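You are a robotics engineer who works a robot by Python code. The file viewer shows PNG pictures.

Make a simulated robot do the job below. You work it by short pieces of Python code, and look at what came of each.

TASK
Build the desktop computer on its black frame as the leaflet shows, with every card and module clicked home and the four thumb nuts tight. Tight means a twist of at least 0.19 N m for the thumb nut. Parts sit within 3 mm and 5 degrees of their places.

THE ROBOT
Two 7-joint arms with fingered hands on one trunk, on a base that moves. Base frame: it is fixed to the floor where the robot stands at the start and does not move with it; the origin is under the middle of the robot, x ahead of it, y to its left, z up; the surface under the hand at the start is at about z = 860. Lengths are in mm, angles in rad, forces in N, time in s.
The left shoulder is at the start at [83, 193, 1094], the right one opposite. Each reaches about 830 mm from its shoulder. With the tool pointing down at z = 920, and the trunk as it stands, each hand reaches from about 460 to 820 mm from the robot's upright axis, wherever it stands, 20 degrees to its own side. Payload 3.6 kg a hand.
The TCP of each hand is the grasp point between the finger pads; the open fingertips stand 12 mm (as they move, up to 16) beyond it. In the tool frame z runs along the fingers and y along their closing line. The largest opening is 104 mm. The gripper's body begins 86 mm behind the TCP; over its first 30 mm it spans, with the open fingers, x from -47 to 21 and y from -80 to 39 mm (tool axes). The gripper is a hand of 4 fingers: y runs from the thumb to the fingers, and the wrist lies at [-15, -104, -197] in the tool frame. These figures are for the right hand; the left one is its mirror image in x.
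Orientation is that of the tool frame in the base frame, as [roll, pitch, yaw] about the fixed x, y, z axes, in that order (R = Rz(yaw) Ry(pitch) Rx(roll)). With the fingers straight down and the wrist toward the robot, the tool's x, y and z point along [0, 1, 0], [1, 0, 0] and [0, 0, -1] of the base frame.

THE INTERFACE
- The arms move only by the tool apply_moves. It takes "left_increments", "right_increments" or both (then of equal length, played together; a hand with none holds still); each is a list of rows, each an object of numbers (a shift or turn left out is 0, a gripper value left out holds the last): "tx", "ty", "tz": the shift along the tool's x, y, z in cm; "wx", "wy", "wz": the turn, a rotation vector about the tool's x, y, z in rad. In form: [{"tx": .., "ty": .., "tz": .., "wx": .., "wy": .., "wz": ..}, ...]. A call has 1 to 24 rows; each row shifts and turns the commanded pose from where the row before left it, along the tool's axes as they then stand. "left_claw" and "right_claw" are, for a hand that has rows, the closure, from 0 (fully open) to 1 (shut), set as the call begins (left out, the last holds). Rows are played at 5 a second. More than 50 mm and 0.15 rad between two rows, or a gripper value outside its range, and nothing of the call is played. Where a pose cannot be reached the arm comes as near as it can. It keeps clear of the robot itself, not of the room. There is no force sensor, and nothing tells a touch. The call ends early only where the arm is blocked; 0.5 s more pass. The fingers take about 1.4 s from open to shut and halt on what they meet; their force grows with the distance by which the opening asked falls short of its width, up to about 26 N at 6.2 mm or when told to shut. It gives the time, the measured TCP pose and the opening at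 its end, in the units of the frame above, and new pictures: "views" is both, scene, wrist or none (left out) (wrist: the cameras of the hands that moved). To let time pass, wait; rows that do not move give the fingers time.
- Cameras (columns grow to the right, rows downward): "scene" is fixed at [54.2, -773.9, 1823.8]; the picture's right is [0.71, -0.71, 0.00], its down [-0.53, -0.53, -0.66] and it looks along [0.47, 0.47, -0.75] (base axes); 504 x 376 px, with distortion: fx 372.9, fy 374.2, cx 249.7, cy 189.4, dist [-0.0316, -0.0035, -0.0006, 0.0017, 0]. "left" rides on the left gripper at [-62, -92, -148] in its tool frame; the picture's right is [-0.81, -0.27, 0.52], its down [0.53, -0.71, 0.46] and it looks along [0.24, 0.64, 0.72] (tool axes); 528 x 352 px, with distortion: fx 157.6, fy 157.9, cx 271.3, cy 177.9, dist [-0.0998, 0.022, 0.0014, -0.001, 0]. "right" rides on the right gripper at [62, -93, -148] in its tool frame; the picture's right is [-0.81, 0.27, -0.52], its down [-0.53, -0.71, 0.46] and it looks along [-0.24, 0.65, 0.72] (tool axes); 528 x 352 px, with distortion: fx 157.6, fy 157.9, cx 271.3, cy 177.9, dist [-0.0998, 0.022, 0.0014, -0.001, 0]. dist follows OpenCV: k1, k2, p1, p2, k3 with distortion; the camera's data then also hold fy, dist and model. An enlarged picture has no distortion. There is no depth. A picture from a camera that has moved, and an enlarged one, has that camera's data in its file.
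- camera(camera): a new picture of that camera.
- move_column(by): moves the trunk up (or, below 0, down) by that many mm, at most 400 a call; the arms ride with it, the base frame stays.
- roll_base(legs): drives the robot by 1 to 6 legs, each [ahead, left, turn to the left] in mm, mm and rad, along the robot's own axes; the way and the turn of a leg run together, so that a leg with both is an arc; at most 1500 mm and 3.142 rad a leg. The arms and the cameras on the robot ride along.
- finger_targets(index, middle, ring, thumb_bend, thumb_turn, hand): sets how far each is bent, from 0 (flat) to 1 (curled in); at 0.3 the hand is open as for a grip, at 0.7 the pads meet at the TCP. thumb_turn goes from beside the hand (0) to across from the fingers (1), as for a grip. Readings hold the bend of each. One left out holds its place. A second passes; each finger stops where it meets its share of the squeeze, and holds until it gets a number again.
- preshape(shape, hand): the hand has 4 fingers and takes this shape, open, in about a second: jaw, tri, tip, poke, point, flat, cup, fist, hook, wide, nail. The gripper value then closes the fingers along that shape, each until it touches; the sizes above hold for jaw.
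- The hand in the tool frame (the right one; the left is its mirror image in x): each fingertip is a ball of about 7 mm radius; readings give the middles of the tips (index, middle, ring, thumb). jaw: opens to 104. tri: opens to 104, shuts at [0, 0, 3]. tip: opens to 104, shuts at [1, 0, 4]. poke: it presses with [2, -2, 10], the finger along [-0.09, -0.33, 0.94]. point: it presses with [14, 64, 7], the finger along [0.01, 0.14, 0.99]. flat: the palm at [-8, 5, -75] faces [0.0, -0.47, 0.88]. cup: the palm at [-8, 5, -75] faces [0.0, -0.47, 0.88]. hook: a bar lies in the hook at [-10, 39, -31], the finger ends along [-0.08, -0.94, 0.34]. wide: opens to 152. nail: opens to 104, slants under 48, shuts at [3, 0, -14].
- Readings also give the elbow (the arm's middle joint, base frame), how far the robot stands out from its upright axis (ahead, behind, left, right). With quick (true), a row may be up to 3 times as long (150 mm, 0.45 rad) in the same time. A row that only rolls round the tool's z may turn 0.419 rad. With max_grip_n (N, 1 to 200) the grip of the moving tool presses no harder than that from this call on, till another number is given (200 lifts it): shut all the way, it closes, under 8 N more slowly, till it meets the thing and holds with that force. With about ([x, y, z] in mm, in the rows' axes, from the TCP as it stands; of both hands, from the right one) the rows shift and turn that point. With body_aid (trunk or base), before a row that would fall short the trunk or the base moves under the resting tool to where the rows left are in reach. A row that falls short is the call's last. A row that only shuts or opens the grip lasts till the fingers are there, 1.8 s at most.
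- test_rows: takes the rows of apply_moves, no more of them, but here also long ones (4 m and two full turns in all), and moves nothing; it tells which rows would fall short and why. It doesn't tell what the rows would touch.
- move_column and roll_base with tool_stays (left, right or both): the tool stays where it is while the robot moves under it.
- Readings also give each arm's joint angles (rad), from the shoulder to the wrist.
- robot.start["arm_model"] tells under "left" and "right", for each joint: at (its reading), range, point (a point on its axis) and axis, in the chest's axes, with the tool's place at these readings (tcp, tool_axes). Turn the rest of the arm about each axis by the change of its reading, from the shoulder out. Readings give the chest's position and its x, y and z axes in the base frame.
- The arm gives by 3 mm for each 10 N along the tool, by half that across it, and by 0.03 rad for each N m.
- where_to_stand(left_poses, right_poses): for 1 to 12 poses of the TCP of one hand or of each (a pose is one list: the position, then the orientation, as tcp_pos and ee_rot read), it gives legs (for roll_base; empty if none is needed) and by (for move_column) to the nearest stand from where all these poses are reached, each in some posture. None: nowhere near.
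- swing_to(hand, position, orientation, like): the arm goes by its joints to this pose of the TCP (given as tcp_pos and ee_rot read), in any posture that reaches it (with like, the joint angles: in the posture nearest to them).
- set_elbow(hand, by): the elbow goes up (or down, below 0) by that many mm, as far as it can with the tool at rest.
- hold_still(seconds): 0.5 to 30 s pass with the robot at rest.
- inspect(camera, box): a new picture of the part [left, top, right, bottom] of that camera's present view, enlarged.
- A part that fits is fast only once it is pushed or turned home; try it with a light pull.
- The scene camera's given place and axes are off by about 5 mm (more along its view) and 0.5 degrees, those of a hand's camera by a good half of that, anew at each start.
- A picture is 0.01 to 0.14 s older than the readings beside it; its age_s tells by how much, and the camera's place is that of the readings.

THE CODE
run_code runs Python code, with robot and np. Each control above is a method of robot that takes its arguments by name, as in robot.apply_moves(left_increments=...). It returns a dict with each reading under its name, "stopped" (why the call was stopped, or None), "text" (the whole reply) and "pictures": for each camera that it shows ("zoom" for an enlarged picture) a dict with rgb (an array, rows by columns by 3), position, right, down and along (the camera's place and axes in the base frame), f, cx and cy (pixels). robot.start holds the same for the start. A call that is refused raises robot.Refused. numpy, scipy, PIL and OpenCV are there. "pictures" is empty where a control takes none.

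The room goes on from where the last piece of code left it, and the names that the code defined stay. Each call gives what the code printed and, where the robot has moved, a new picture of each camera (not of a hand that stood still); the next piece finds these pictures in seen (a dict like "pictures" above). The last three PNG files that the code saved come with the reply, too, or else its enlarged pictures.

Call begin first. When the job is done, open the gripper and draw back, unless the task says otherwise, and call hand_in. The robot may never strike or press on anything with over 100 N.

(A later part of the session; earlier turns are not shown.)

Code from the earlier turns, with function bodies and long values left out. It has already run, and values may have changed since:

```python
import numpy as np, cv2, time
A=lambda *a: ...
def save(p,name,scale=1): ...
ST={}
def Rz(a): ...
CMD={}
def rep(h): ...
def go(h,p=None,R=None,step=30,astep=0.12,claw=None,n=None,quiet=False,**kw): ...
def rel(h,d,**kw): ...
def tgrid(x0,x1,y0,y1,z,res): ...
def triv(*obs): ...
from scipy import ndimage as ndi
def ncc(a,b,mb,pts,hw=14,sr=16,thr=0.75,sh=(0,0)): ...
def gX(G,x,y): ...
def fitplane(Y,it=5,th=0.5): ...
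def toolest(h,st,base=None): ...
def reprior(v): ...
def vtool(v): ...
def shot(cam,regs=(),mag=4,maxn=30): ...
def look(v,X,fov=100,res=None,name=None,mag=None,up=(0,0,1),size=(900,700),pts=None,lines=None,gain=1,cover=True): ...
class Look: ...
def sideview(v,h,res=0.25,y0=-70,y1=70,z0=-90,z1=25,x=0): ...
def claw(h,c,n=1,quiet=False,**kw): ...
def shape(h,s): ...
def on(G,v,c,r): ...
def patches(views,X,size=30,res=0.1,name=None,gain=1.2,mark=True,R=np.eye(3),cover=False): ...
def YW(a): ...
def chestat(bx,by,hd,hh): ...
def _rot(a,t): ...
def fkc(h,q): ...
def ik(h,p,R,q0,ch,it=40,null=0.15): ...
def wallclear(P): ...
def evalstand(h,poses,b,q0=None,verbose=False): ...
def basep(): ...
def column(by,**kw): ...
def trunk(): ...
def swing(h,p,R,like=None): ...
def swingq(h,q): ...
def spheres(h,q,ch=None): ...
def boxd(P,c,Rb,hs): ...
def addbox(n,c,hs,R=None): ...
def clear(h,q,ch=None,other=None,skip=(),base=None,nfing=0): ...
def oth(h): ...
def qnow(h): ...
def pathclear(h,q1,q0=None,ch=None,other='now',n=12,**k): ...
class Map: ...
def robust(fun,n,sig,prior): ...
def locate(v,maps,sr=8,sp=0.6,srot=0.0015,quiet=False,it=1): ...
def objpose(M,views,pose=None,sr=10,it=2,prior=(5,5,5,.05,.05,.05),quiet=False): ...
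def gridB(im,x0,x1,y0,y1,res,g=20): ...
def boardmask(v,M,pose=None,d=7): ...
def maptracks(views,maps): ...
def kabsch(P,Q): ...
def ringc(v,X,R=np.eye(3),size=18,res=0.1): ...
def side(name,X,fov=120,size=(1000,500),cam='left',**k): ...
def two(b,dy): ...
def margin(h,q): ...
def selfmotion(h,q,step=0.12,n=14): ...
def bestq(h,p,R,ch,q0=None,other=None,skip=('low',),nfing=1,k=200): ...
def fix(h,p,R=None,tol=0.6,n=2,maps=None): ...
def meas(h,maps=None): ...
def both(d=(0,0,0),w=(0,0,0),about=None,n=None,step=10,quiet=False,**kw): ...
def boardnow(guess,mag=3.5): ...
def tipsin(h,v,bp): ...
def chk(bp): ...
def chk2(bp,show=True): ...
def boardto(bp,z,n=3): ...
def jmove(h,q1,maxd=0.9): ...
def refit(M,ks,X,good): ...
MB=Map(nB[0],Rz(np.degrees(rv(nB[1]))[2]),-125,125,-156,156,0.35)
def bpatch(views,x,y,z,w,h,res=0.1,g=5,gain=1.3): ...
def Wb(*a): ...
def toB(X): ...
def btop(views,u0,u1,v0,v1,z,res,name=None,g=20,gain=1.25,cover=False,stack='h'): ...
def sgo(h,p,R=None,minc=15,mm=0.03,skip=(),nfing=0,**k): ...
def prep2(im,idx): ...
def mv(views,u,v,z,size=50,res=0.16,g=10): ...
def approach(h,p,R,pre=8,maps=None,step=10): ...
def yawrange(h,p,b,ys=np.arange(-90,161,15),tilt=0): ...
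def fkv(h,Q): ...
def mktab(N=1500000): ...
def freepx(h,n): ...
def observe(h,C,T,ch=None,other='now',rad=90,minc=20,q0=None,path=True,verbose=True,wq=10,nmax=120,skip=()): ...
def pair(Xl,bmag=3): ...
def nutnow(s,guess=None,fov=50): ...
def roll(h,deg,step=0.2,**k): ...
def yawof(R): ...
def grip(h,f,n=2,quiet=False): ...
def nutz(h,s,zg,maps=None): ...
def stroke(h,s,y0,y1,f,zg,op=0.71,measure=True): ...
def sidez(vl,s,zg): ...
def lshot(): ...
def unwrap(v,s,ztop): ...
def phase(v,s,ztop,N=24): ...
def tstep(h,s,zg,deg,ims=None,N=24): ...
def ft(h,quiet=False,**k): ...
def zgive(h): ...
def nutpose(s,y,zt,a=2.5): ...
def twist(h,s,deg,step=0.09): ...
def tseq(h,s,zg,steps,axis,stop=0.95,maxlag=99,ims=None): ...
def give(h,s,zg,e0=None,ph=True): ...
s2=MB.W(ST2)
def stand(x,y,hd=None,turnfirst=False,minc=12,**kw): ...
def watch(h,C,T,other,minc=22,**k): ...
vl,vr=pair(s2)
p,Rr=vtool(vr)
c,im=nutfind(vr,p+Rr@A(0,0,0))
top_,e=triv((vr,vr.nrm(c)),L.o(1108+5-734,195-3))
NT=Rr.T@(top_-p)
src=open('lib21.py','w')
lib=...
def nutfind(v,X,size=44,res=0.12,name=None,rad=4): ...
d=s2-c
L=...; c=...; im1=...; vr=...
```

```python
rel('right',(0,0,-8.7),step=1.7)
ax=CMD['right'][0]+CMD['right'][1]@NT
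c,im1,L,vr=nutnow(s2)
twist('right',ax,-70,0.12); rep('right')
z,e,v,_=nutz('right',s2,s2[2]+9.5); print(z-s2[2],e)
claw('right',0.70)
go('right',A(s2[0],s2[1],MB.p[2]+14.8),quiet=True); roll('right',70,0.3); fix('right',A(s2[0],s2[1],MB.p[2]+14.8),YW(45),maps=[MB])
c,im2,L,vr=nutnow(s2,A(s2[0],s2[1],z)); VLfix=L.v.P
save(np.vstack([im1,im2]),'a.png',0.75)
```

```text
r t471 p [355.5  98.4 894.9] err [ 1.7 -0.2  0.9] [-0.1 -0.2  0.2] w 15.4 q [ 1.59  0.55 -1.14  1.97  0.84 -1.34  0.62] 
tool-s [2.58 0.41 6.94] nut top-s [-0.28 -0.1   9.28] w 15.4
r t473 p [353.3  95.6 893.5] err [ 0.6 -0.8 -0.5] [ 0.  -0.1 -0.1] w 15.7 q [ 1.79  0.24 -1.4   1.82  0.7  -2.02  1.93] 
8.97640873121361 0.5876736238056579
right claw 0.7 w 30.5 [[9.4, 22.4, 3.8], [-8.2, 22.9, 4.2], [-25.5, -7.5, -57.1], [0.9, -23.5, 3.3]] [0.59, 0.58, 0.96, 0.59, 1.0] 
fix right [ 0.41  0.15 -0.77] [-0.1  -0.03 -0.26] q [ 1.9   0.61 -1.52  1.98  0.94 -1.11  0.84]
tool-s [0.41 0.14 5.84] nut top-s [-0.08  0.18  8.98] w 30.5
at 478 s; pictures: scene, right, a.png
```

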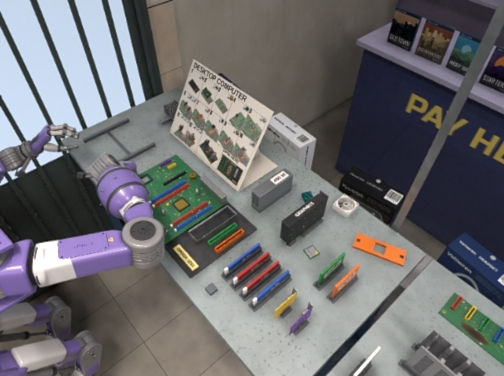

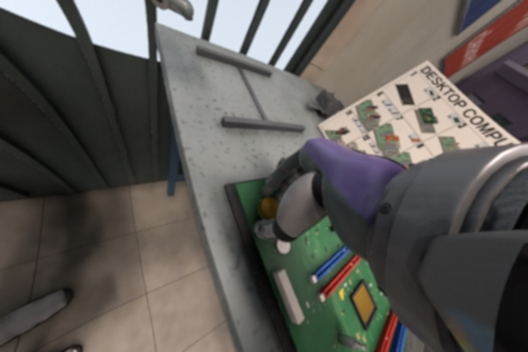

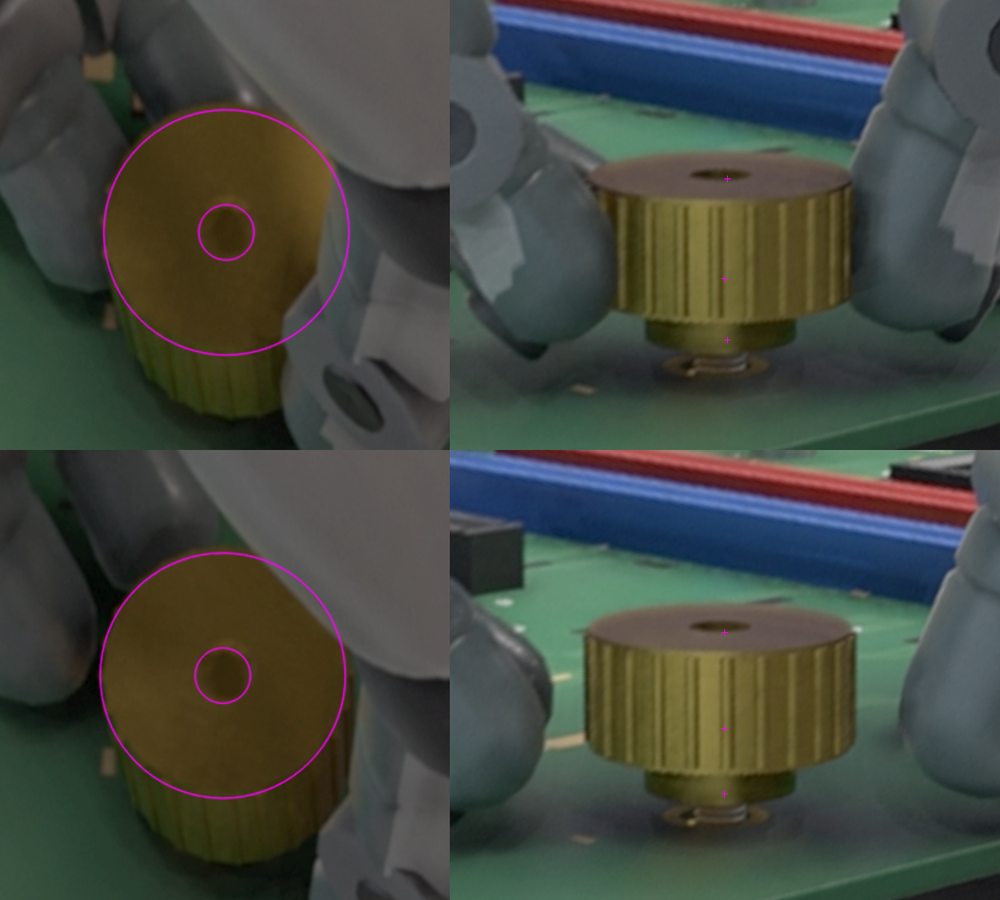

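```python
roll('right',85,0.3); fix('right',A(s2[0],s2[1],MB.p[2]+14.8),YW(130),maps=[MB],n=1); print(clear('right',qnow('right'),other=spheres('left',qnow('left')),skip=('low','table')))
zg=s2[2]+9.3
for i in range(7):
    z=stroke('right',s2,130,-10,12,zg,measure=(i in(0,3,6))); zg-=0.31
roll('right',-85,0.3)
c,im2,L,vr=nutnow(s2,A(s2[0],s2[1],zg),fov=36); save(im2,'a.png',0.8); print(sidez(L.v,s2,zg)-s2[2])
```

```text
fix right [ 0.05 -0.3  -0.76] [-0.3 -0.2 -0.2] q [ 1.89  0.39 -1.41  1.3   1.98 -1.39 -1.27]
(np.float64(140.15764593205353), 'other')
t485 top-tip 8.98 e0.19 tool [ 0.1 -0.2  5.8] yawerr 0.01 w 16.5 15.9 [[8.0, 15.0, 4.0], [-8.0, 15.0, 4.0], [2.0, -17.0, 4.0]]
t511 top-tip 7.82 e0.11 tool [0.2 0.2 6. ] yawerr 0.33 w 17.2 17.2 [[9.0, 15.0, 4.0], [-9.0, 15.0, 4.0], [-0.0, -17.0, 3.0]]
t536 top-tip 6.97 e0.19 tool [0.  0.1 6.6] yawerr 0.27 w 20.0 17.9 [[9.0, 16.0, 3.0], [-9.0, 15.0, 3.0], [0.0, -17.0, 3.0]]
tool-s [ 0.73 -0.19  4.92] nut top-s [-0.3  -0.16  7.13] w 31.1
7.402093132260688
at 542 s; pictures: scene, a.png
```

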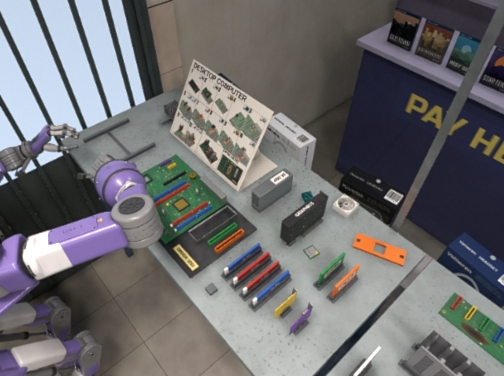

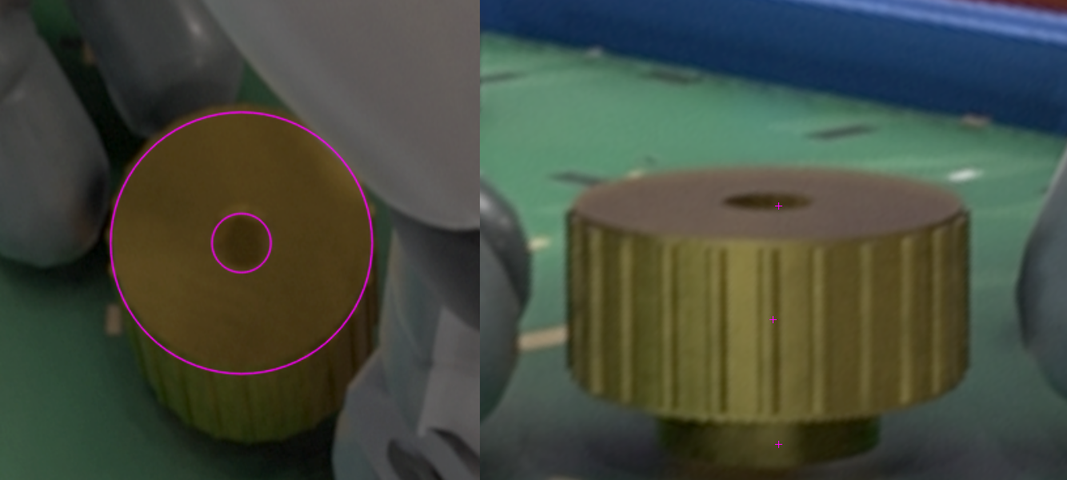

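```python
lib=r'''
def tmeas(h,s,zg,maps=None):
    v=shot(h,[M.pts() for M in (maps or [MB])],2.5,maxn=6); locate(v,maps or [MB],quiet=True); p,R=vtool(v)
    cc,_=nutfind(v,A(s[0],s[1],zg),rad=1.5,size=30); ph,wd,im=phase(v,cc,zg)
    return ph,yawof(R)-yawof(CMD[h][1]),R.T@(p-s),im,cc
def tight(h,s,zg,steps,f=22,maxlag=19,ims=None,maps=None,cl=0.93):
    claw(h,cl,max_grip_n=f,quiet=True); claw(h,cl,n=3,quiet=True)
    ph,ye,d,im,cc=tmeas(h,s,zg,maps); turned=tot=0; rate=0.5; print('grip w',ST[h+'_width'],'tool',d.round(1),A(ST[h+'_fingertips'])[[0,1,3]].round(0).astype(int).tolist())
    for k,st in enumerate(steps):
        roll(h,-st,0.09); ph2,ye,d,im,cc=tmeas(h,s,zg,maps); tot+=st
        ex=st*0.5 if st<10 else st-2; dp=(ph-ph2-ex+7.5)%15-7.5+ex; turned+=dp; ph=ph2; t=A(ST[h+'_fingertips'])
        print(' yaw %.0f nut %.1f lag %.1f yawerr %.2f'%(yawof(CMD[h][1]),turned,tot-turned,ye),'tool',d[:2].round(1),'w',ST[h+'_width'],t[[0,1,3]].round(0).astype(int).tolist())
        if ims is not None: ims.append(im)
        if np.isnan(dp) or t[3,2]<0.3 or tot-turned>maxlag: break
    return turned,tot-turned
'''
open('lib22.py','w').write(lib); exec(lib)
rel('right',(0,0,1.0),quiet=True); roll('right',85,0.3); fix('right',A(s2[0],s2[1],MB.p[2]+14.3),YW(130),maps=[MB],n=1)
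zg=s2[2]+7.0; ims=[]
print(tight('right',s2,zg,[7,8,30,30,30,30],ims=ims))
save(255*(np.vstack(ims)/255)**0.6,'a.png',1.2)
```

```text
fix right [-0.26  0.55 -0.79] [-0.7  -0.04  0.17] q [ 1.96  0.39 -1.56  1.28  2.09 -1.32 -1.33]
grip w 18.1 tool [ 0.1 -1.  -5.1] [[9, 15, 3], [-10, 15, 3], [0, -16, 1]]
 yaw 123 nut 3.8 lag 3.2 yawerr 0.55 tool [-0. -1.] w 17.9 [[9, 15, 3], [-10, 15, 3], [0, -16, 1]]
 yaw 115 nut 13.9 lag 1.1 yawerr 0.43 tool [-0.2 -0.7] w 17.8 [[9, 15, 3], [-10, 15, 3], [0, -16, 1]]
 yaw 85 nut 42.8 lag 2.2 yawerr 0.71 tool [-0.2 -0. ] w 17.6 [[8, 15, 3], [-8, 15, 3], [0, -16, 3]]
 yaw 55 nut 69.7 lag 5.3 yawerr 0.57 tool [ 0.4 -0.2] w 18.1 [[10, 14, 3], [-9, 14, 2], [-2, -16, 2]]
 yaw 25 nut 99.4 lag 5.6 yawerr 0.57 tool [ 0.2 -0.4] w 17.7 [[9, 15, 3], [-9, 14, 2], [-1, -16, 2]]
 yaw -5 nut 134.0 lag 1.0 yawerr 0.78 tool [ 0.2 -0.5] w 17.1 [[9, 15, 3], [-9, 14, 2], [0, -15, 4]]
(np.float64(134.00326357418092), np.float64(0.9967364258190798))
at 555 s; pictures: scene, right, a.png
```

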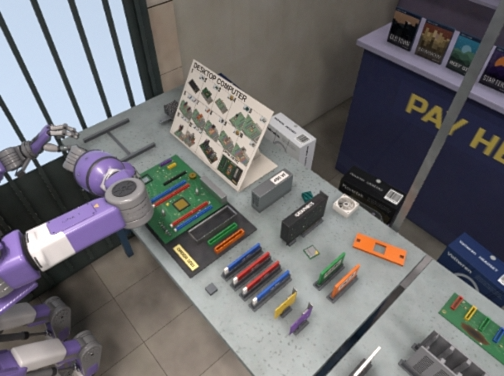

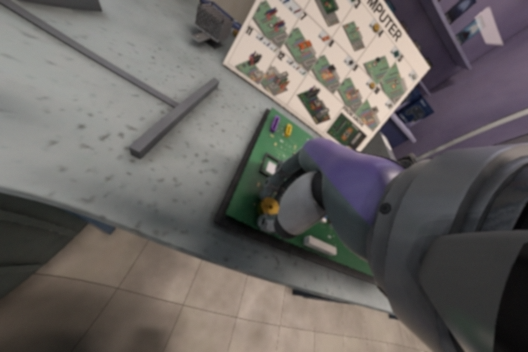

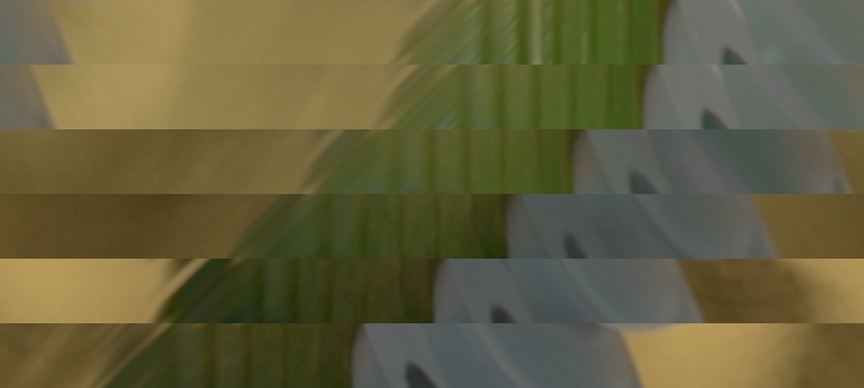

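```python
def regrip(h,s,y,zt,op=0.71,maps=None):
    claw(h,op,quiet=True); roll(h,y-yawof(CMD[h][1]),0.3); fix(h,A(s[0],s[1],zt),YW(y),maps=maps or [MB],n=2,tol=0.7)
regrip('right',s2,125,MB.p[2]+14.3); ims=[]
print(tight('right',s2,zg,[7,8,15,15,15,15,15,15,15,15],ims=ims))
save(255*(np.vstack(ims)/255)**0.6,'a.png',1.0)
```

```text
fix right [ 0.31 -0.56 -0.95] [-0.08  0.15 -0.21] q [ 1.98  0.43 -1.61  1.34  2.11 -1.23 -1.25]
grip w 17.2 tool [ 0.3 -0.9 -4.7] [[8, 14, 4], [-10, 15, 3], [-1, -16, 2]]
 yaw 117 nut 0.8 lag 6.2 yawerr 0.42 tool [ 0.9 -0.7] w 17.0 [[8, 15, 4], [-9, 16, 3], [-2, -16, 2]]
 yaw 109 nut 7.7 lag 7.3 yawerr 0.47 tool [ 0.9 -0.5] w 16.9 [[8, 15, 4], [-9, 16, 3], [-2, -16, 2]]
 yaw 94 nut 22.2 lag 7.8 yawerr 0.45 tool [ 0.6 -0.6] w 16.9 [[9, 14, 3], [-9, 16, 3], [-2, -16, 2]]
 yaw 79 nut 35.3 lag 9.7 yawerr 0.28 tool [ 0.6 -0.4] w 16.8 [[9, 14, 3], [-9, 16, 3], [-2, -16, 2]]
 yaw 64 nut 52.0 lag 8.0 yawerr 0.34 tool [ 0.5 -0.2] w 16.4 [[9, 14, 3], [-9, 14, 3], [-2, -16, 2]]
 yaw 49 nut 68.4 lag 6.6 yawerr 0.20 tool [ 0.1 -0.3] w 16.4 [[9, 14, 3], [-9, 15, 3], [-1, -16, 3]]
 yaw 34 nut 82.4 lag 7.6 yawerr 0.51 tool [ 0.4 -0.6] w 16.4 [[9, 14, 3], [-9, 15, 3], [-1, -16, 3]]
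 yaw 19 nut 97.1 lag 7.9 yawerr 0.41 tool [ 0.4 -0.5] w 16.4 [[9, 14, 3], [-9, 15, 3], [-1, -16, 3]]
 yaw 4 nut 112.2 lag 7.8 yawerr 0.66 tool [ 0.4 -0.6] w 16.4 [[9, 14, 3], [-9, 15, 3], [-1, -16, 3]]
 yaw -11 nut 125.9 lag 9.1 yawerr 0.66 tool [ 0.6 -1. ] w 16.2 [[8, 14, 4], [-9, 15, 3], [-1, -16, 3]]
(np.float64(125.92891639312107), np.float64(9.07108360687893))
at 570 s; pictures: scene, right, a.png
```

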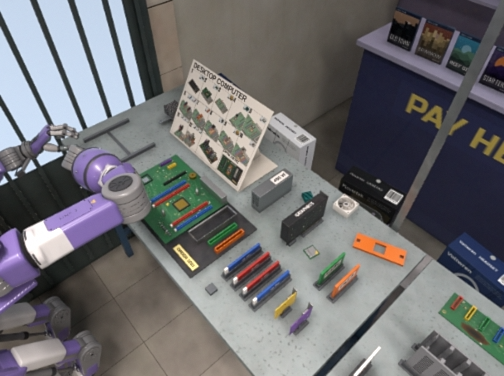

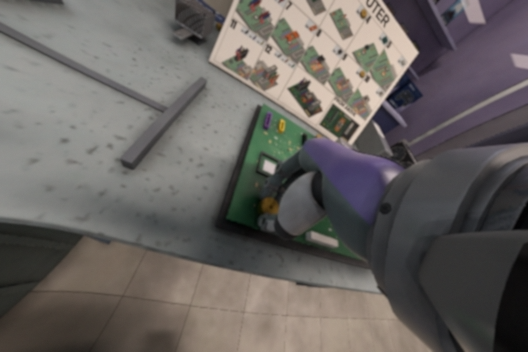

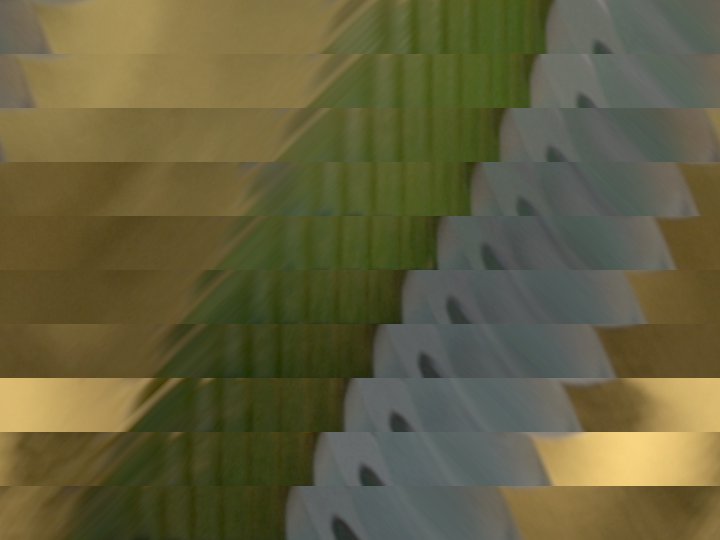

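```python
regrip('right',s2,100,MB.p[2]+14.8); ims=[]
print(tight('right',s2,zg,[7,8,7,8,7,8,7,8,7,8,7,8],ims=ims,f=24))
save(255*(np.vstack(ims)/255)**0.6,'a.png',1.0)
```

```text
fix right [ 0.5  -0.17 -0.47] [ 0.02  0.18 -0.26] q [ 2.04  0.55 -1.71  1.58  1.96 -0.89 -0.74]
grip w 18.0 tool [-0.9 -1.6 -5.7] [[10, 16, 3], [-10, 15, 3], [-1, -16, 1]]
 yaw 92 nut 4.9 lag 2.1 yawerr 0.36 tool [-0.7 -1.6] w 18.4 [[10, 16, 3], [-10, 15, 3], [-1, -16, 1]]
 yaw 84 nut 14.9 lag 0.1 yawerr 0.43 tool [-1.3 -1.1] w 17.0 [[7, 16, 4], [-10, 14, 3], [0, -15, 2]]
 yaw 77 nut 22.5 lag -0.5 yawerr 0.28 tool [-1.3 -1.1] w 17.0 [[9, 16, 4], [-11, 14, 3], [0, -15, 2]]
 yaw 69 nut 22.5 lag 7.5 yawerr 0.16 tool [-1.3 -1.1] w 17.2 [[9, 16, 3], [-9, 15, 2], [-2, -15, 2]]
 yaw 62 nut 31.8 lag 5.2 yawerr 0.54 tool [-1.3 -0.9] w 17.1 [[9, 16, 3], [-9, 15, 2], [-1, -15, 2]]
 yaw 54 nut 29.6 lag 15.4 yawerr 0.52 tool [-1.7 -0.8] w 17.4 [[6, 17, 3], [-10, 14, 2], [0, -16, 2]]
 yaw 47 nut 33.7 lag 18.3 yawerr 0.34 tool [-0.8 -0.4] w 17.1 [[7, 16, 2], [-10, 14, 2], [-2, -16, 2]]
 yaw 39 nut 42.3 lag 17.7 yawerr 0.43 tool [-1.2 -0.6] w 16.8 [[7, 16, 4], [-10, 14, 3], [-2, -16, 2]]
 yaw 32 nut 46.9 lag 20.1 yawerr 0.50 tool [-1.1 -0.5] w 16.7 [[7, 16, 4], [-10, 14, 3], [-1, -16, 2]]
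(np.float64(46.903615197736286), np.float64(20.096384802263714))
at 583 s; pictures: scene, right, a.png
```

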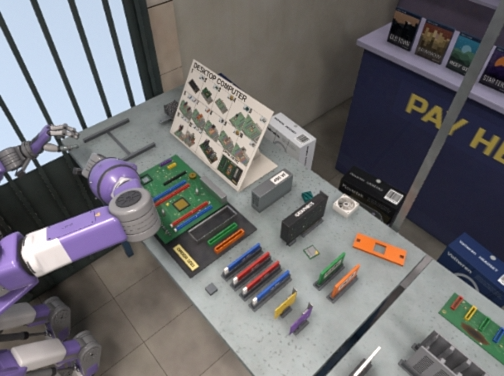

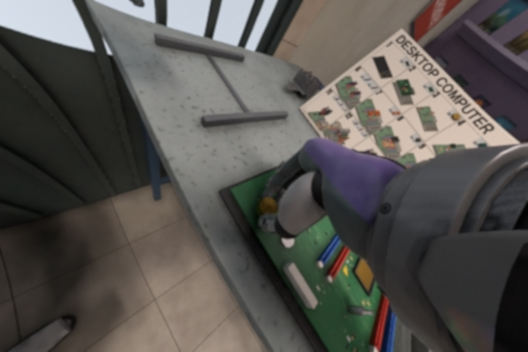

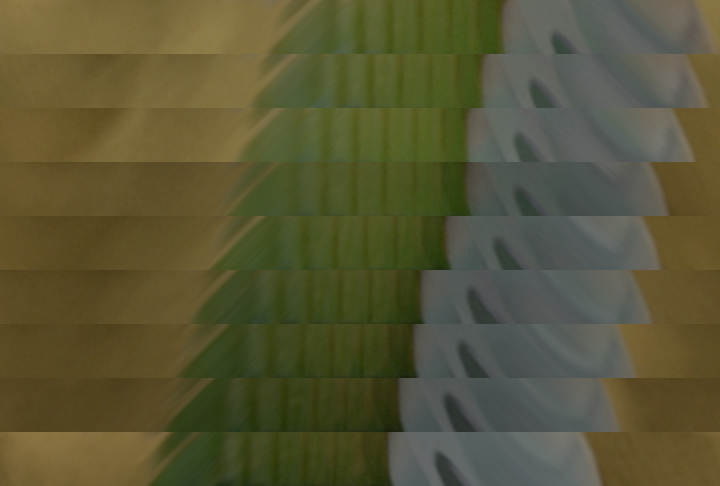

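```python
lib=r'''
def tgo(h,s,zg,n,st=5,maps=None,ims=None,stall=4):
    ph,ye,d,im,cc=tmeas(h,s,zg,maps); D=[]; Y=[]
    for k in range(n):
        roll(h,-st,0.09); ph2,ye,d,im,cc=tmeas(h,s,zg,maps); dp=(ph-ph2+2.5)%15-2.5; ph=ph2; D.append(dp); Y.append(ye); t=A(ST[h+'_fingertips'])
        print(' yaw %.0f step %.1f nut %.1f lag %.1f yawerr %.2f'%(yawof(CMD[h][1]),dp,sum(D),st*len(D)-sum(D),ye),'tool',d[:2].round(1),'w',ST[h+'_width'],t[[0,1,3]].round(0).astype(int).tolist())
        if ims is not None: ims.append(im)
        if np.isnan(dp) or t[3,2]<0.2 or (len(D)>=stall and sum(D[-stall:])<st*stall*0.3): break
    return D,Y
'''
open('lib23.py','w').write(lib); exec(lib)
ims=[]; D,Y=tgo('right',s2,zg,8,ims=ims)
print(sidez(lshot(),s2,zg)-s2[2]); save(255*(np.vstack(ims)/255)**0.6,'a.png',1.0)
```

```text
yaw 27 step 3.7 nut 3.7 lag 1.3 yawerr 0.42 tool [-1.1 -0.7] w 16.7 [[7, 16, 4], [-10, 14, 3], [-1, -16, 2]]
 yaw 22 step 7.0 nut 10.7 lag -0.7 yawerr 0.60 tool [-1.  -0.7] w 16.7 [[7, 16, 4], [-10, 14, 3], [-1, -16, 2]]
 yaw 17 step 4.7 nut 15.4 lag -0.4 yawerr 0.43 tool [-1.5 -0.4] w 16.7 [[7, 16, 4], [-10, 14, 3], [-1, -16, 2]]
 yaw 12 step 5.5 nut 20.9 lag -0.9 yawerr 0.29 tool [-1.2 -0.6] w 16.7 [[7, 16, 4], [-10, 14, 3], [-1, -16, 2]]
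 yaw 7 step 4.9 nut 25.7 lag -0.7 yawerr 0.68 tool [-1.1 -0.7] w 16.7 [[7, 16, 4], [-10, 14, 3], [-1, -16, 2]]
 yaw 2 step 5.0 nut 30.7 lag -0.7 yawerr 0.57 tool [-0.9 -0.5] w 16.7 [[7, 16, 4], [-10, 14, 3], [-1, -16, 2]]
 yaw -3 step 6.4 nut 37.1 lag -2.1 yawerr 0.47 tool [-0.9 -0.6] w 16.7 [[7, 16, 4], [-10, 14, 3], [-1, -16, 2]]
 yaw -8 step -1.1 nut 36.0 lag 4.0 yawerr 0.36 tool [-0.8 -0.8] w 16.6 [[9, 15, 2], [-10, 14, 3], [-3, -14, 1]]
6.814667773945644
at 587 s; pictures: scene, right, a.png
```

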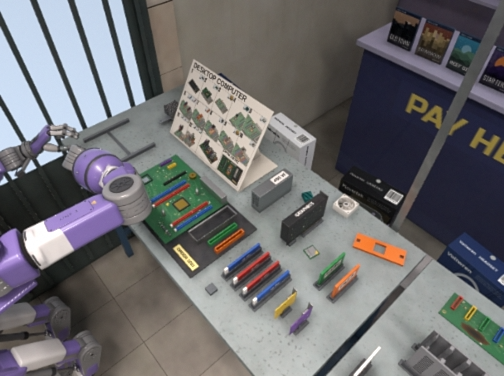

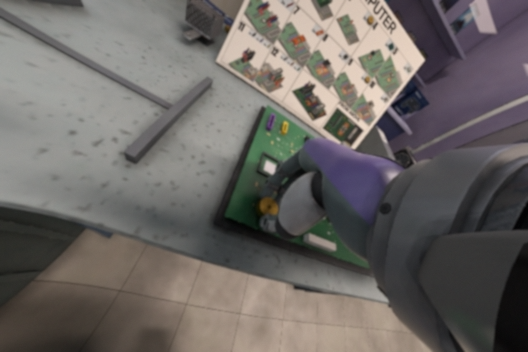

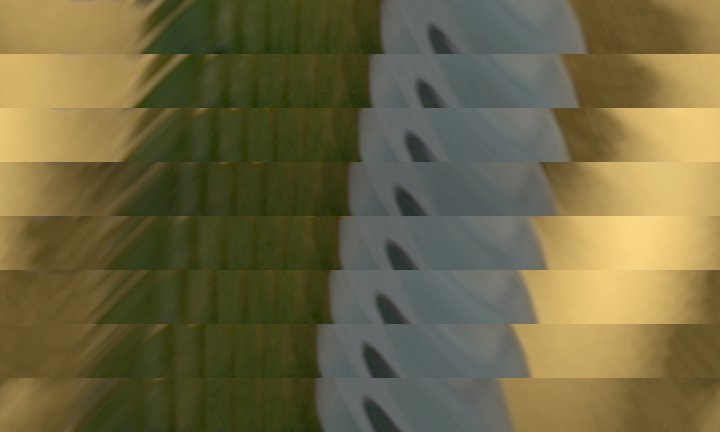

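```python
regrip('right',s2,75,MB.p[2]+14.3); ims=[]
claw('right',0.93,max_grip_n=24,quiet=True); claw('right',0.93,n=3)
D,Y=tgo('right',s2,zg,14,ims=ims); save(255*(np.vstack(ims)/255)**0.6,'a.png',1.0)
```

```text
fix right [ 0.87  0.29 -0.28] [-0.03 -0.2  -0.21] q [ 2.2   0.59 -1.92  1.8   1.57 -0.62  0.05]
right claw 0.93 w 17.2 [[9.9, 15.6, 2.7], [-9.4, 15.1, 2.5], [-25.0, -5.5, -65.1], [0.1, -15.4, 2.5]] [0.64, 0.66, 1.0, 0.62, 1.0] 
 yaw 69 step 1.2 nut 1.2 lag 3.8 yawerr 0.51 tool [-0.6 -0.7] w 17.2 [[10, 16, 3], [-9, 15, 2], [-1, -16, 2]]
 yaw 64 step 5.4 nut 6.6 lag 3.4 yawerr 0.38 tool [-0.5 -0.6] w 17.2 [[10, 16, 3], [-9, 15, 2], [-1, -16, 2]]
 yaw 59 step 5.5 nut 12.1 lag 2.9 yawerr 0.51 tool [-0.6 -0.5] w 16.5 [[10, 16, 3], [-9, 15, 2], [-1, -16, 2]]
 yaw 54 step 7.2 nut 19.3 lag 0.7 yawerr 0.18 tool [-0.9 -0.4] w 16.5 [[10, 16, 3], [-9, 15, 2], [0, -16, 2]]
 yaw 49 step 4.8 nut 24.1 lag 0.9 yawerr 0.24 tool [-1.  -0.3] w 16.3 [[10, 16, 3], [-9, 15, 2], [0, -16, 3]]
 yaw 44 step 5.2 nut 29.3 lag 0.7 yawerr 0.27 tool [-0.8 -0.6] w 16.3 [[10, 16, 3], [-9, 15, 2], [0, -16, 3]]
 yaw 39 step 6.2 nut 35.5 lag -0.5 yawerr 0.46 tool [-1.  -0.5] w 16.2 [[10, 16, 3], [-9, 15, 2], [0, -16, 2]]
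 yaw 34 step 3.4 nut 38.9 lag 1.1 yawerr 0.33 tool [-0.9 -0.5] w 16.2 [[10, 16, 3], [-9, 15, 2], [0, -16, 2]]
 yaw 29 step 2.6 nut 41.4 lag 3.6 yawerr 0.61 tool [-1.  -0.5] w 16.2 [[10, 16, 3], [-9, 15, 2], [0, -16, 2]]
 yaw 24 step 4.0 nut 45.4 lag 4.6 yawerr 0.64 tool [-0.6 -0.5] w 16.2 [[10, 16, 3], [-9, 15, 2], [0, -16, 2]]
 yaw 19 step 6.6 nut 52.1 lag 2.9 yawerr 0.49 tool [-0.7 -0.3] w 16.2 [[10, 16, 3], [-9, 15, 2], [0, -16, 2]]
 yaw 14 step 5.0 nut 57.1 lag 2.9 yawerr 0.78 tool [-0.4 -0.2] w 16.4 [[10, 16, 3], [-9, 15, 2], [-1, -16, 2]]
 yaw 9 step 4.3 nut 61.4 lag 3.6 yawerr 0.63 tool [-0.5 -0.4] w 16.4 [[10, 16, 3], [-9, 15, 2], [-1, -16, 2]]
 yaw 4 step 4.9 nut 66.3 lag 3.7 yawerr 0.73 tool [-0.2 -0.5] w 16.4 [[10, 16, 3], [-9, 15, 2], [-1, -16, 2]]
at 602 s; pictures: scene, right, a.png
```

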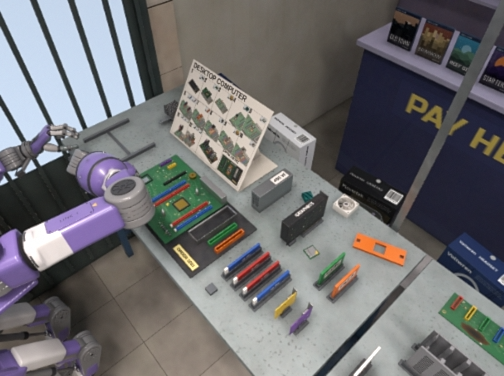

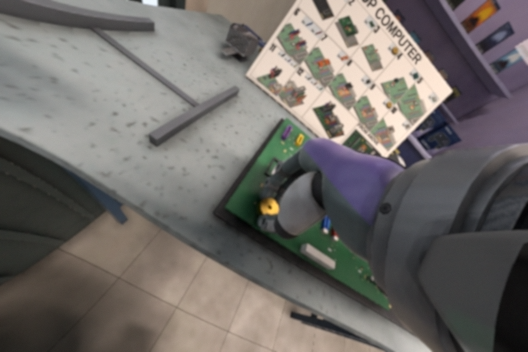

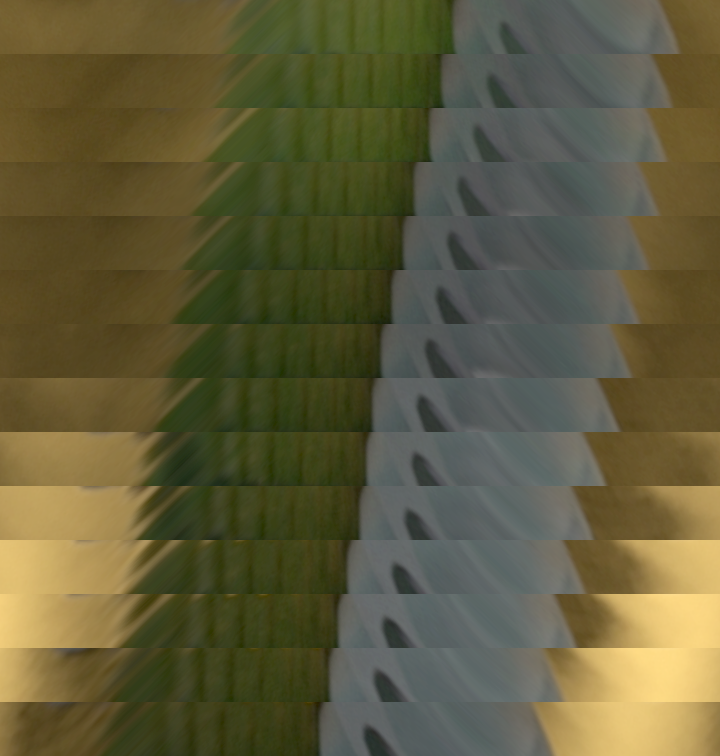

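```python
claw('right',0.71,quiet=True); roll('right',25,0.3); base=[]
for d in [-5]*5: roll('right',d,0.09); v=shot('right',[MB.pts()],2.5,maxn=6); locate(v,[MB],quiet=True); base.append(yawof(vtool(v)[1])-yawof(CMD['right'][1]))
print('free',np.round(base,2))
regrip('right',s2,65,MB.p[2]+14.3); ims=[]
claw('right',0.93,max_grip_n=24,quiet=True); claw('right',0.93,n=3)
D,Y=tgo('right',s2,zg,13,ims=ims); save(255*(np.vstack(ims)/255)**0.6,'a.png',1.0)
```

```text
free [0.59 0.5  0.62 0.15 0.35]
fix right [ 0.11 -0.95 -0.41] [-0.06  0.2   0.04] q [ 2.28  0.59 -1.98  1.87  1.37 -0.62  0.43]
right claw 0.93 w 16.7 [[8.2, 15.9, 3.5], [-10.1, 14.8, 3.2], [-24.6, -5.1, -64.6], [-0.2, -15.1, 2.0]] [0.64, 0.65, 1.0, 0.63, 1.0] 
 yaw 59 step 3.8 nut 3.8 lag 1.2 yawerr 0.61 tool [-0.2 -1.1] w 16.4 [[8, 16, 4], [-10, 15, 3], [-1, -15, 2]]
 yaw 54 step 4.7 nut 8.6 lag 1.4 yawerr 0.55 tool [-0.1 -1. ] w 16.0 [[8, 16, 4], [-10, 15, 3], [-1, -15, 2]]
 yaw 49 step 4.0 nut 12.6 lag 2.4 yawerr 0.47 tool [ 0. -1.] w 16.0 [[8, 16, 4], [-10, 15, 3], [-1, -15, 2]]
 yaw 44 step 4.9 nut 17.5 lag 2.5 yawerr 0.46 tool [-0.1 -1. ] w 15.9 [[8, 16, 4], [-10, 15, 3], [-1, -15, 2]]
 yaw 39 step 4.4 nut 21.9 lag 3.1 yawerr 0.47 tool [ 0.2 -0.9] w 16.0 [[8, 16, 4], [-10, 15, 3], [-2, -15, 2]]
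 yaw 34 step 4.0 nut 25.9 lag 4.1 yawerr 0.47 tool [ 0.3 -0.8] w 16.0 [[8, 16, 4], [-10, 15, 3], [-2, -16, 2]]
 yaw 29 step 1.9 nut 27.8 lag 7.2 yawerr 0.58 tool [ 0.3 -0.7] w 15.9 [[8, 16, 4], [-10, 15, 3], [-2, -16, 2]]
 yaw 24 step 3.5 nut 31.3 lag 8.7 yawerr 0.61 tool [ 0.5 -0.6] w 15.8 [[8, 14, 3], [-10, 15, 3], [-3, -16, 2]]
 yaw 19 step 6.9 nut 38.2 lag 6.8 yawerr 0.71 tool [ 0.2 -0.4] w 15.6 [[8, 14, 3], [-10, 15, 3], [-2, -16, 2]]
 yaw 14 step 5.2 nut 43.5 lag 6.5 yawerr 0.87 tool [ 0.4 -0.3] w 15.6 [[8, 14, 3], [-10, 15, 3], [-2, -16, 2]]
 yaw 9 step 4.4 nut 47.9 lag 7.1 yawerr 1.28 tool [ 0.4 -0.5] w 15.5 [[8, 14, 3], [-10, 15, 3], [-3, -16, 2]]
 yaw 4 step 5.8 nut 53.7 lag 6.3 yawerr 0.98 tool [ 0.3 -0.4] w 15.6 [[8, 14, 3], [-10, 15, 3], [-2, -16, 2]]
 yaw -1 step 5.6 nut 59.4 lag 5.6 yawerr 0.54 tool [ 0.2 -0.5] w 15.7 [[8, 15, 4], [-10, 15, 3], [-2, -16, 2]]
at 619 s; pictures: scene, right, a.png
```

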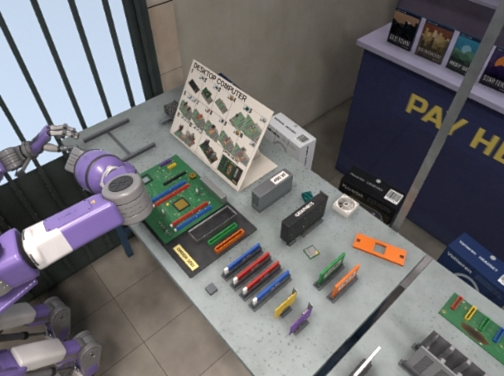

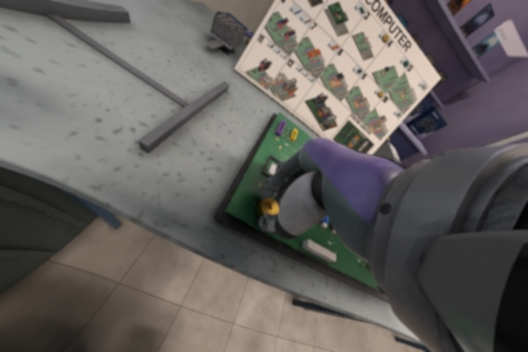

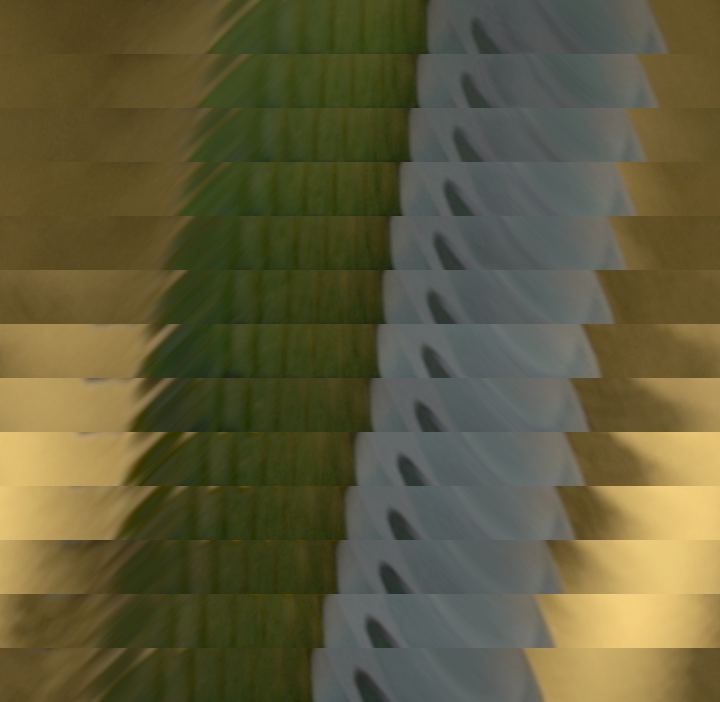

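```python
regrip('right',s2,65,MB.p[2]+14.3); ims=[]
claw('right',0.93,max_grip_n=24,quiet=True); claw('right',0.93,n=3)
D,Y=tgo('right',s2,zg,13,ims=ims); save(255*(np.vstack(ims)/255)**0.6,'a.png',1.0)
```

```text
fix right [-0.23  0.45 -0.05] [-0.14  0.04 -0.1 ] q [ 2.28  0.57 -2.02  1.87  1.35 -0.59  0.46]
right claw 0.93 w 19.3 [[7.2, 15.9, 2.8], [-8.2, 15.9, 2.7], [-25.3, -5.5, -65.3], [-0.2, -15.3, 2.7]] [0.64, 0.64, 1.0, 0.63, 1.0] 
 yaw 60 step 0.9 nut 0.9 lag 4.1 yawerr 0.69 tool [ 0.4 -1.4] w 18.9 [[7, 16, 3], [-8, 16, 3], [-1, -16, 2]]
 yaw 55 step 1.3 nut 2.2 lag 7.8 yawerr 0.73 tool [ 0.9 -1.3] w 19.0 [[8, 16, 2], [-8, 16, 3], [-3, -15, 3]]
 yaw 50 step 6.4 nut 8.6 lag 6.4 yawerr 0.60 tool [ 1.  -1.3] w 18.8 [[8, 16, 2], [-10, 16, 3], [-2, -15, 2]]
 yaw 45 step 6.0 nut 14.6 lag 5.4 yawerr 0.64 tool [ 0.8 -1.2] w 18.9 [[8, 16, 2], [-10, 16, 3], [-2, -15, 2]]
 yaw 40 step 4.7 nut 19.3 lag 5.7 yawerr 0.67 tool [ 0.6 -1.3] w 18.9 [[8, 16, 2], [-10, 16, 3], [-2, -15, 2]]
 yaw 35 step 4.6 nut 23.9 lag 6.1 yawerr 0.66 tool [ 0.3 -1.4] w 18.8 [[9, 14, 4], [-10, 15, 2], [-1, -15, 2]]
 yaw 30 step 1.6 nut 25.5 lag 9.5 yawerr 0.86 tool [-0.1 -1.2] w 18.8 [[9, 14, 4], [-10, 15, 3], [-1, -15, 2]]
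 yaw 25 step 3.2 nut 28.7 lag 11.3 yawerr 0.90 tool [-0.1 -1.2] w 18.7 [[9, 14, 4], [-10, 15, 3], [-1, -15, 2]]
 yaw 20 step 5.7 nut 34.4 lag 10.6 yawerr 1.02 tool [-0.  -1.3] w 18.4 [[9, 14, 4], [-10, 15, 3], [-1, -15, 2]]
 yaw 15 step 4.3 nut 38.8 lag 11.2 yawerr 1.05 tool [ 0.2 -1.1] w 18.4 [[9, 14, 4], [-10, 15, 3], [-2, -16, 2]]
 yaw 10 step 3.8 nut 42.5 lag 12.5 yawerr 0.78 tool [ 0.4 -1.3] w 18.6 [[9, 14, 4], [-10, 15, 3], [-2, -16, 2]]
 yaw 5 step 5.7 nut 48.2 lag 11.8 yawerr 0.47 tool [ 0.3 -1.3] w 18.6 [[9, 14, 4], [-10, 15, 3], [-2, -16, 2]]
 yaw -0 step 5.5 nut 53.8 lag 11.2 yawerr 0.86 tool [ 0.9 -1.2] w 18.7 [[9, 14, 4], [-10, 15, 3], [7, -14, 2]]
at 633 s; pictures: scene, right, a.png
```

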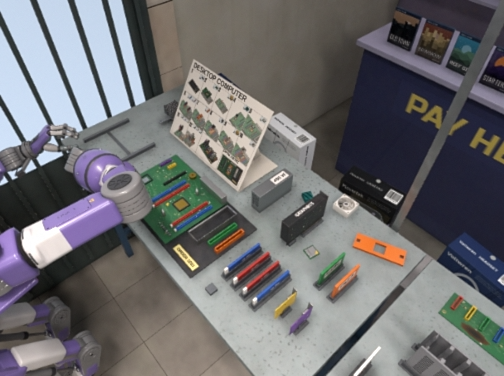

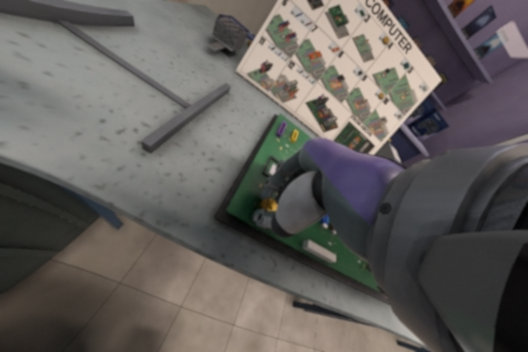

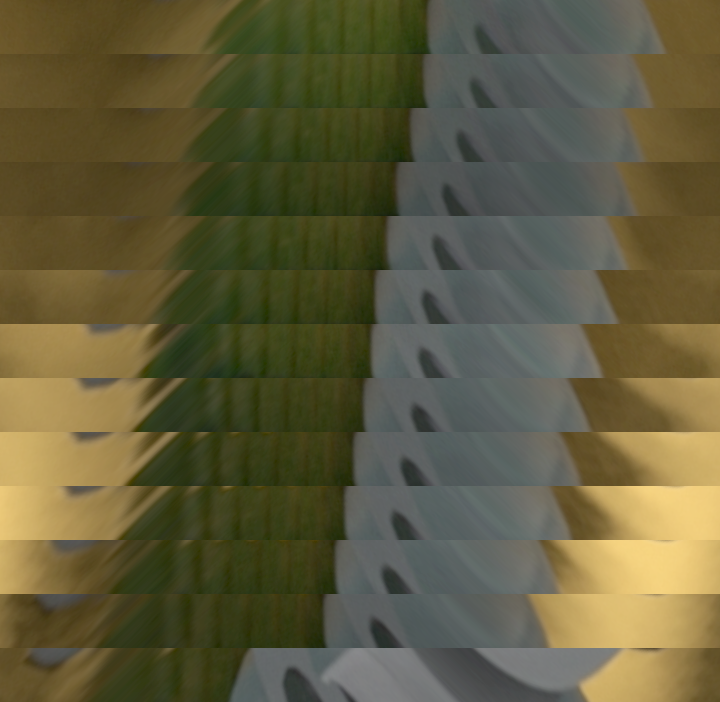

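```python
lib=r'''
def tgo2(h,s,zg,n,st=5,bias=(),maps=None,ims=None,stall=4,stop=9,base=0):
    ph,ye,d,im,cc=tmeas(h,s,zg,maps); D=[]; Y=[]; ax=CMD[h][0].copy()
    for k in range(n):
        p,R=CMD[h]; Q=Rz(-st); p2=ax+Q@(p-ax); R2=Q@R
        if k<len(bias): p2=p2+R2@A(bias[k])
        go(h,p2,R2,n=1,quiet=True)
        ph2,ye,d,im,cc=tmeas(h,s,zg,maps); dp=(ph-ph2+2.5)%15-2.5; ph=ph2; D.append(dp); Y.append(ye-base); t=A(ST[h+'_fingertips'])
        print(' yaw %.0f step %.1f nut %.1f lag %.1f give %.2f'%(yawof(CMD[h][1]),dp,sum(D),st*len(D)-sum(D),ye-base),'tool',d[:2].round(1),'w',ST[h+'_width'],t[[0,1,3]].round(0).astype(int).tolist())
        if ims is not None: ims.append(im)
        if np.isnan(dp) or t[3,2]<0.2 or t[3,0]>4.5 or (len(D)>=stall+1 and sum(D[-stall:])<st*stall*0.25) or (len(Y)>3 and np.mean(Y[-4:])>stop): break
    print('mean give of last 5: %.2f deg = %.2f N m'%(np.mean(Y[-5:]),np.radians(np.mean(Y[-5:]))/0.03))
    return D,Y
'''
open('lib24.py','w').write(lib); exec(lib)
regrip('right',s2,65,MB.p[2]+14.0); ims=[]
claw('right',0.93,max_grip_n=200,quiet=True); claw('right',0.93,n=3)
D,Y=tgo2('right',s2,zg,13,bias=[(-0.7,0.5,0)]*3,ims=ims,base=0.44,stop=0.7); save(255*(np.vstack(ims)/255)**0.6,'a.png',1.0)
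```

```text
fix right [-0.21 -0.3  -0.02] [-0.23  0.08 -0.42] q [ 2.29  0.56 -2.06  1.86  1.34 -0.56  0.48]
right claw 0.93 w 17.1 [[8.4, 16.0, 4.0], [-9.9, 14.4, 3.0], [-24.7, -5.5, -64.4], [-0.6, -15.4, 1.6]] [0.63, 0.66, 1.0, 0.63, 1.0] 
 yaw 59 step -0.8 nut -0.8 lag 5.8 give 0.28 tool [-1.1 -0.8] w 16.9 [[9, 16, 3], [-10, 13, 3], [0, -16, 2]]
 yaw 54 step 0.5 nut -0.3 lag 10.3 give 0.20 tool [-1.4 -0.5] w 16.2 [[9, 16, 3], [-9, 13, 3], [-2, -16, 2]]
 yaw 49 step 0.2 nut -0.0 lag 15.0 give 0.13 tool [-2.1  0.1] w 15.6 [[9, 15, 3], [-8, 13, 3], [-3, -16, 2]]
 yaw 44 step 2.2 nut 2.1 lag 17.9 give 0.42 tool [-2.1  0. ] w 15.3 [[9, 15, 3], [-7, 14, 3], [-3, -16, 2]]
 yaw 39 step -0.7 nut 1.5 lag 23.5 give 0.49 tool [-0.8  0.2] w 16.1 [[9, 15, 3], [-10, 13, 2], [-2, -17, 2]]
mean give of last 5: 0.31 deg = 0.18 N m
at 642 s; pictures: scene, right, a.png
```

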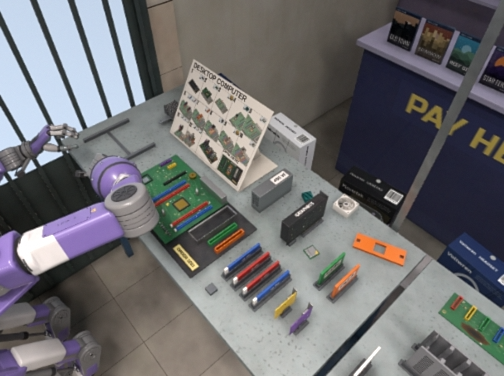

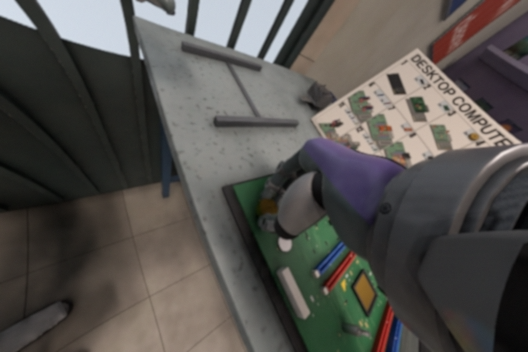

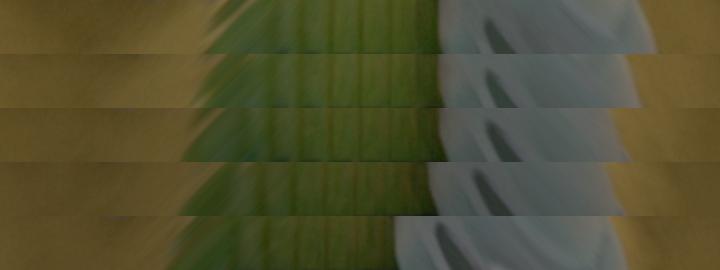

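```python
def cat(ns,name): open(name,'w').write(''.join('#### lib%d\n'%n+open('lib%d.py'%n).read() for n in ns))
cat([2,3,4],'a.txt'); cat([5,6,10,11,12,13,14,15],'b.txt'); cat(range(16,25),'c.txt')
import types
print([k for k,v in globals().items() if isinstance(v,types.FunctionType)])
```

```text
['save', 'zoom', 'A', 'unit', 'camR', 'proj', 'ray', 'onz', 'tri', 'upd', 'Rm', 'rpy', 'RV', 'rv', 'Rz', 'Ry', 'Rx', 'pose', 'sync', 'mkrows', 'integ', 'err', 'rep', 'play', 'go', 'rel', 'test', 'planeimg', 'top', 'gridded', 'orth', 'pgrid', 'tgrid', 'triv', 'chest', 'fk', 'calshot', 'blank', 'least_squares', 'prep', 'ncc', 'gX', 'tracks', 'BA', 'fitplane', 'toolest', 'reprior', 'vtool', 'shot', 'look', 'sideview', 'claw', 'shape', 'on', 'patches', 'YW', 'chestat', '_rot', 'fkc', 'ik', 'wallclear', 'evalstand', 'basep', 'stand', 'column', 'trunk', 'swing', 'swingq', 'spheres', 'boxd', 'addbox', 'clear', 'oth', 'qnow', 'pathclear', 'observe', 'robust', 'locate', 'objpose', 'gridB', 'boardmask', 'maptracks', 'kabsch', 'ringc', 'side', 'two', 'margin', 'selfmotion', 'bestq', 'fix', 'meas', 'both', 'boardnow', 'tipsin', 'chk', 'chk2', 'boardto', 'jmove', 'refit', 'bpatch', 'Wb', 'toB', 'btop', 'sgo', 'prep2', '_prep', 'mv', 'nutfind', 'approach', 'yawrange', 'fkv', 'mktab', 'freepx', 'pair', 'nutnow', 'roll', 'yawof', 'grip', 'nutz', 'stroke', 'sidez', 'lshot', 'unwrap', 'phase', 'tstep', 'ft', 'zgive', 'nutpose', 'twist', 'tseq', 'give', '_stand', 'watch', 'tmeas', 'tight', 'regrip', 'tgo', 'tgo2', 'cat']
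at 642 s; pictures: none, as the robot has not moved
```

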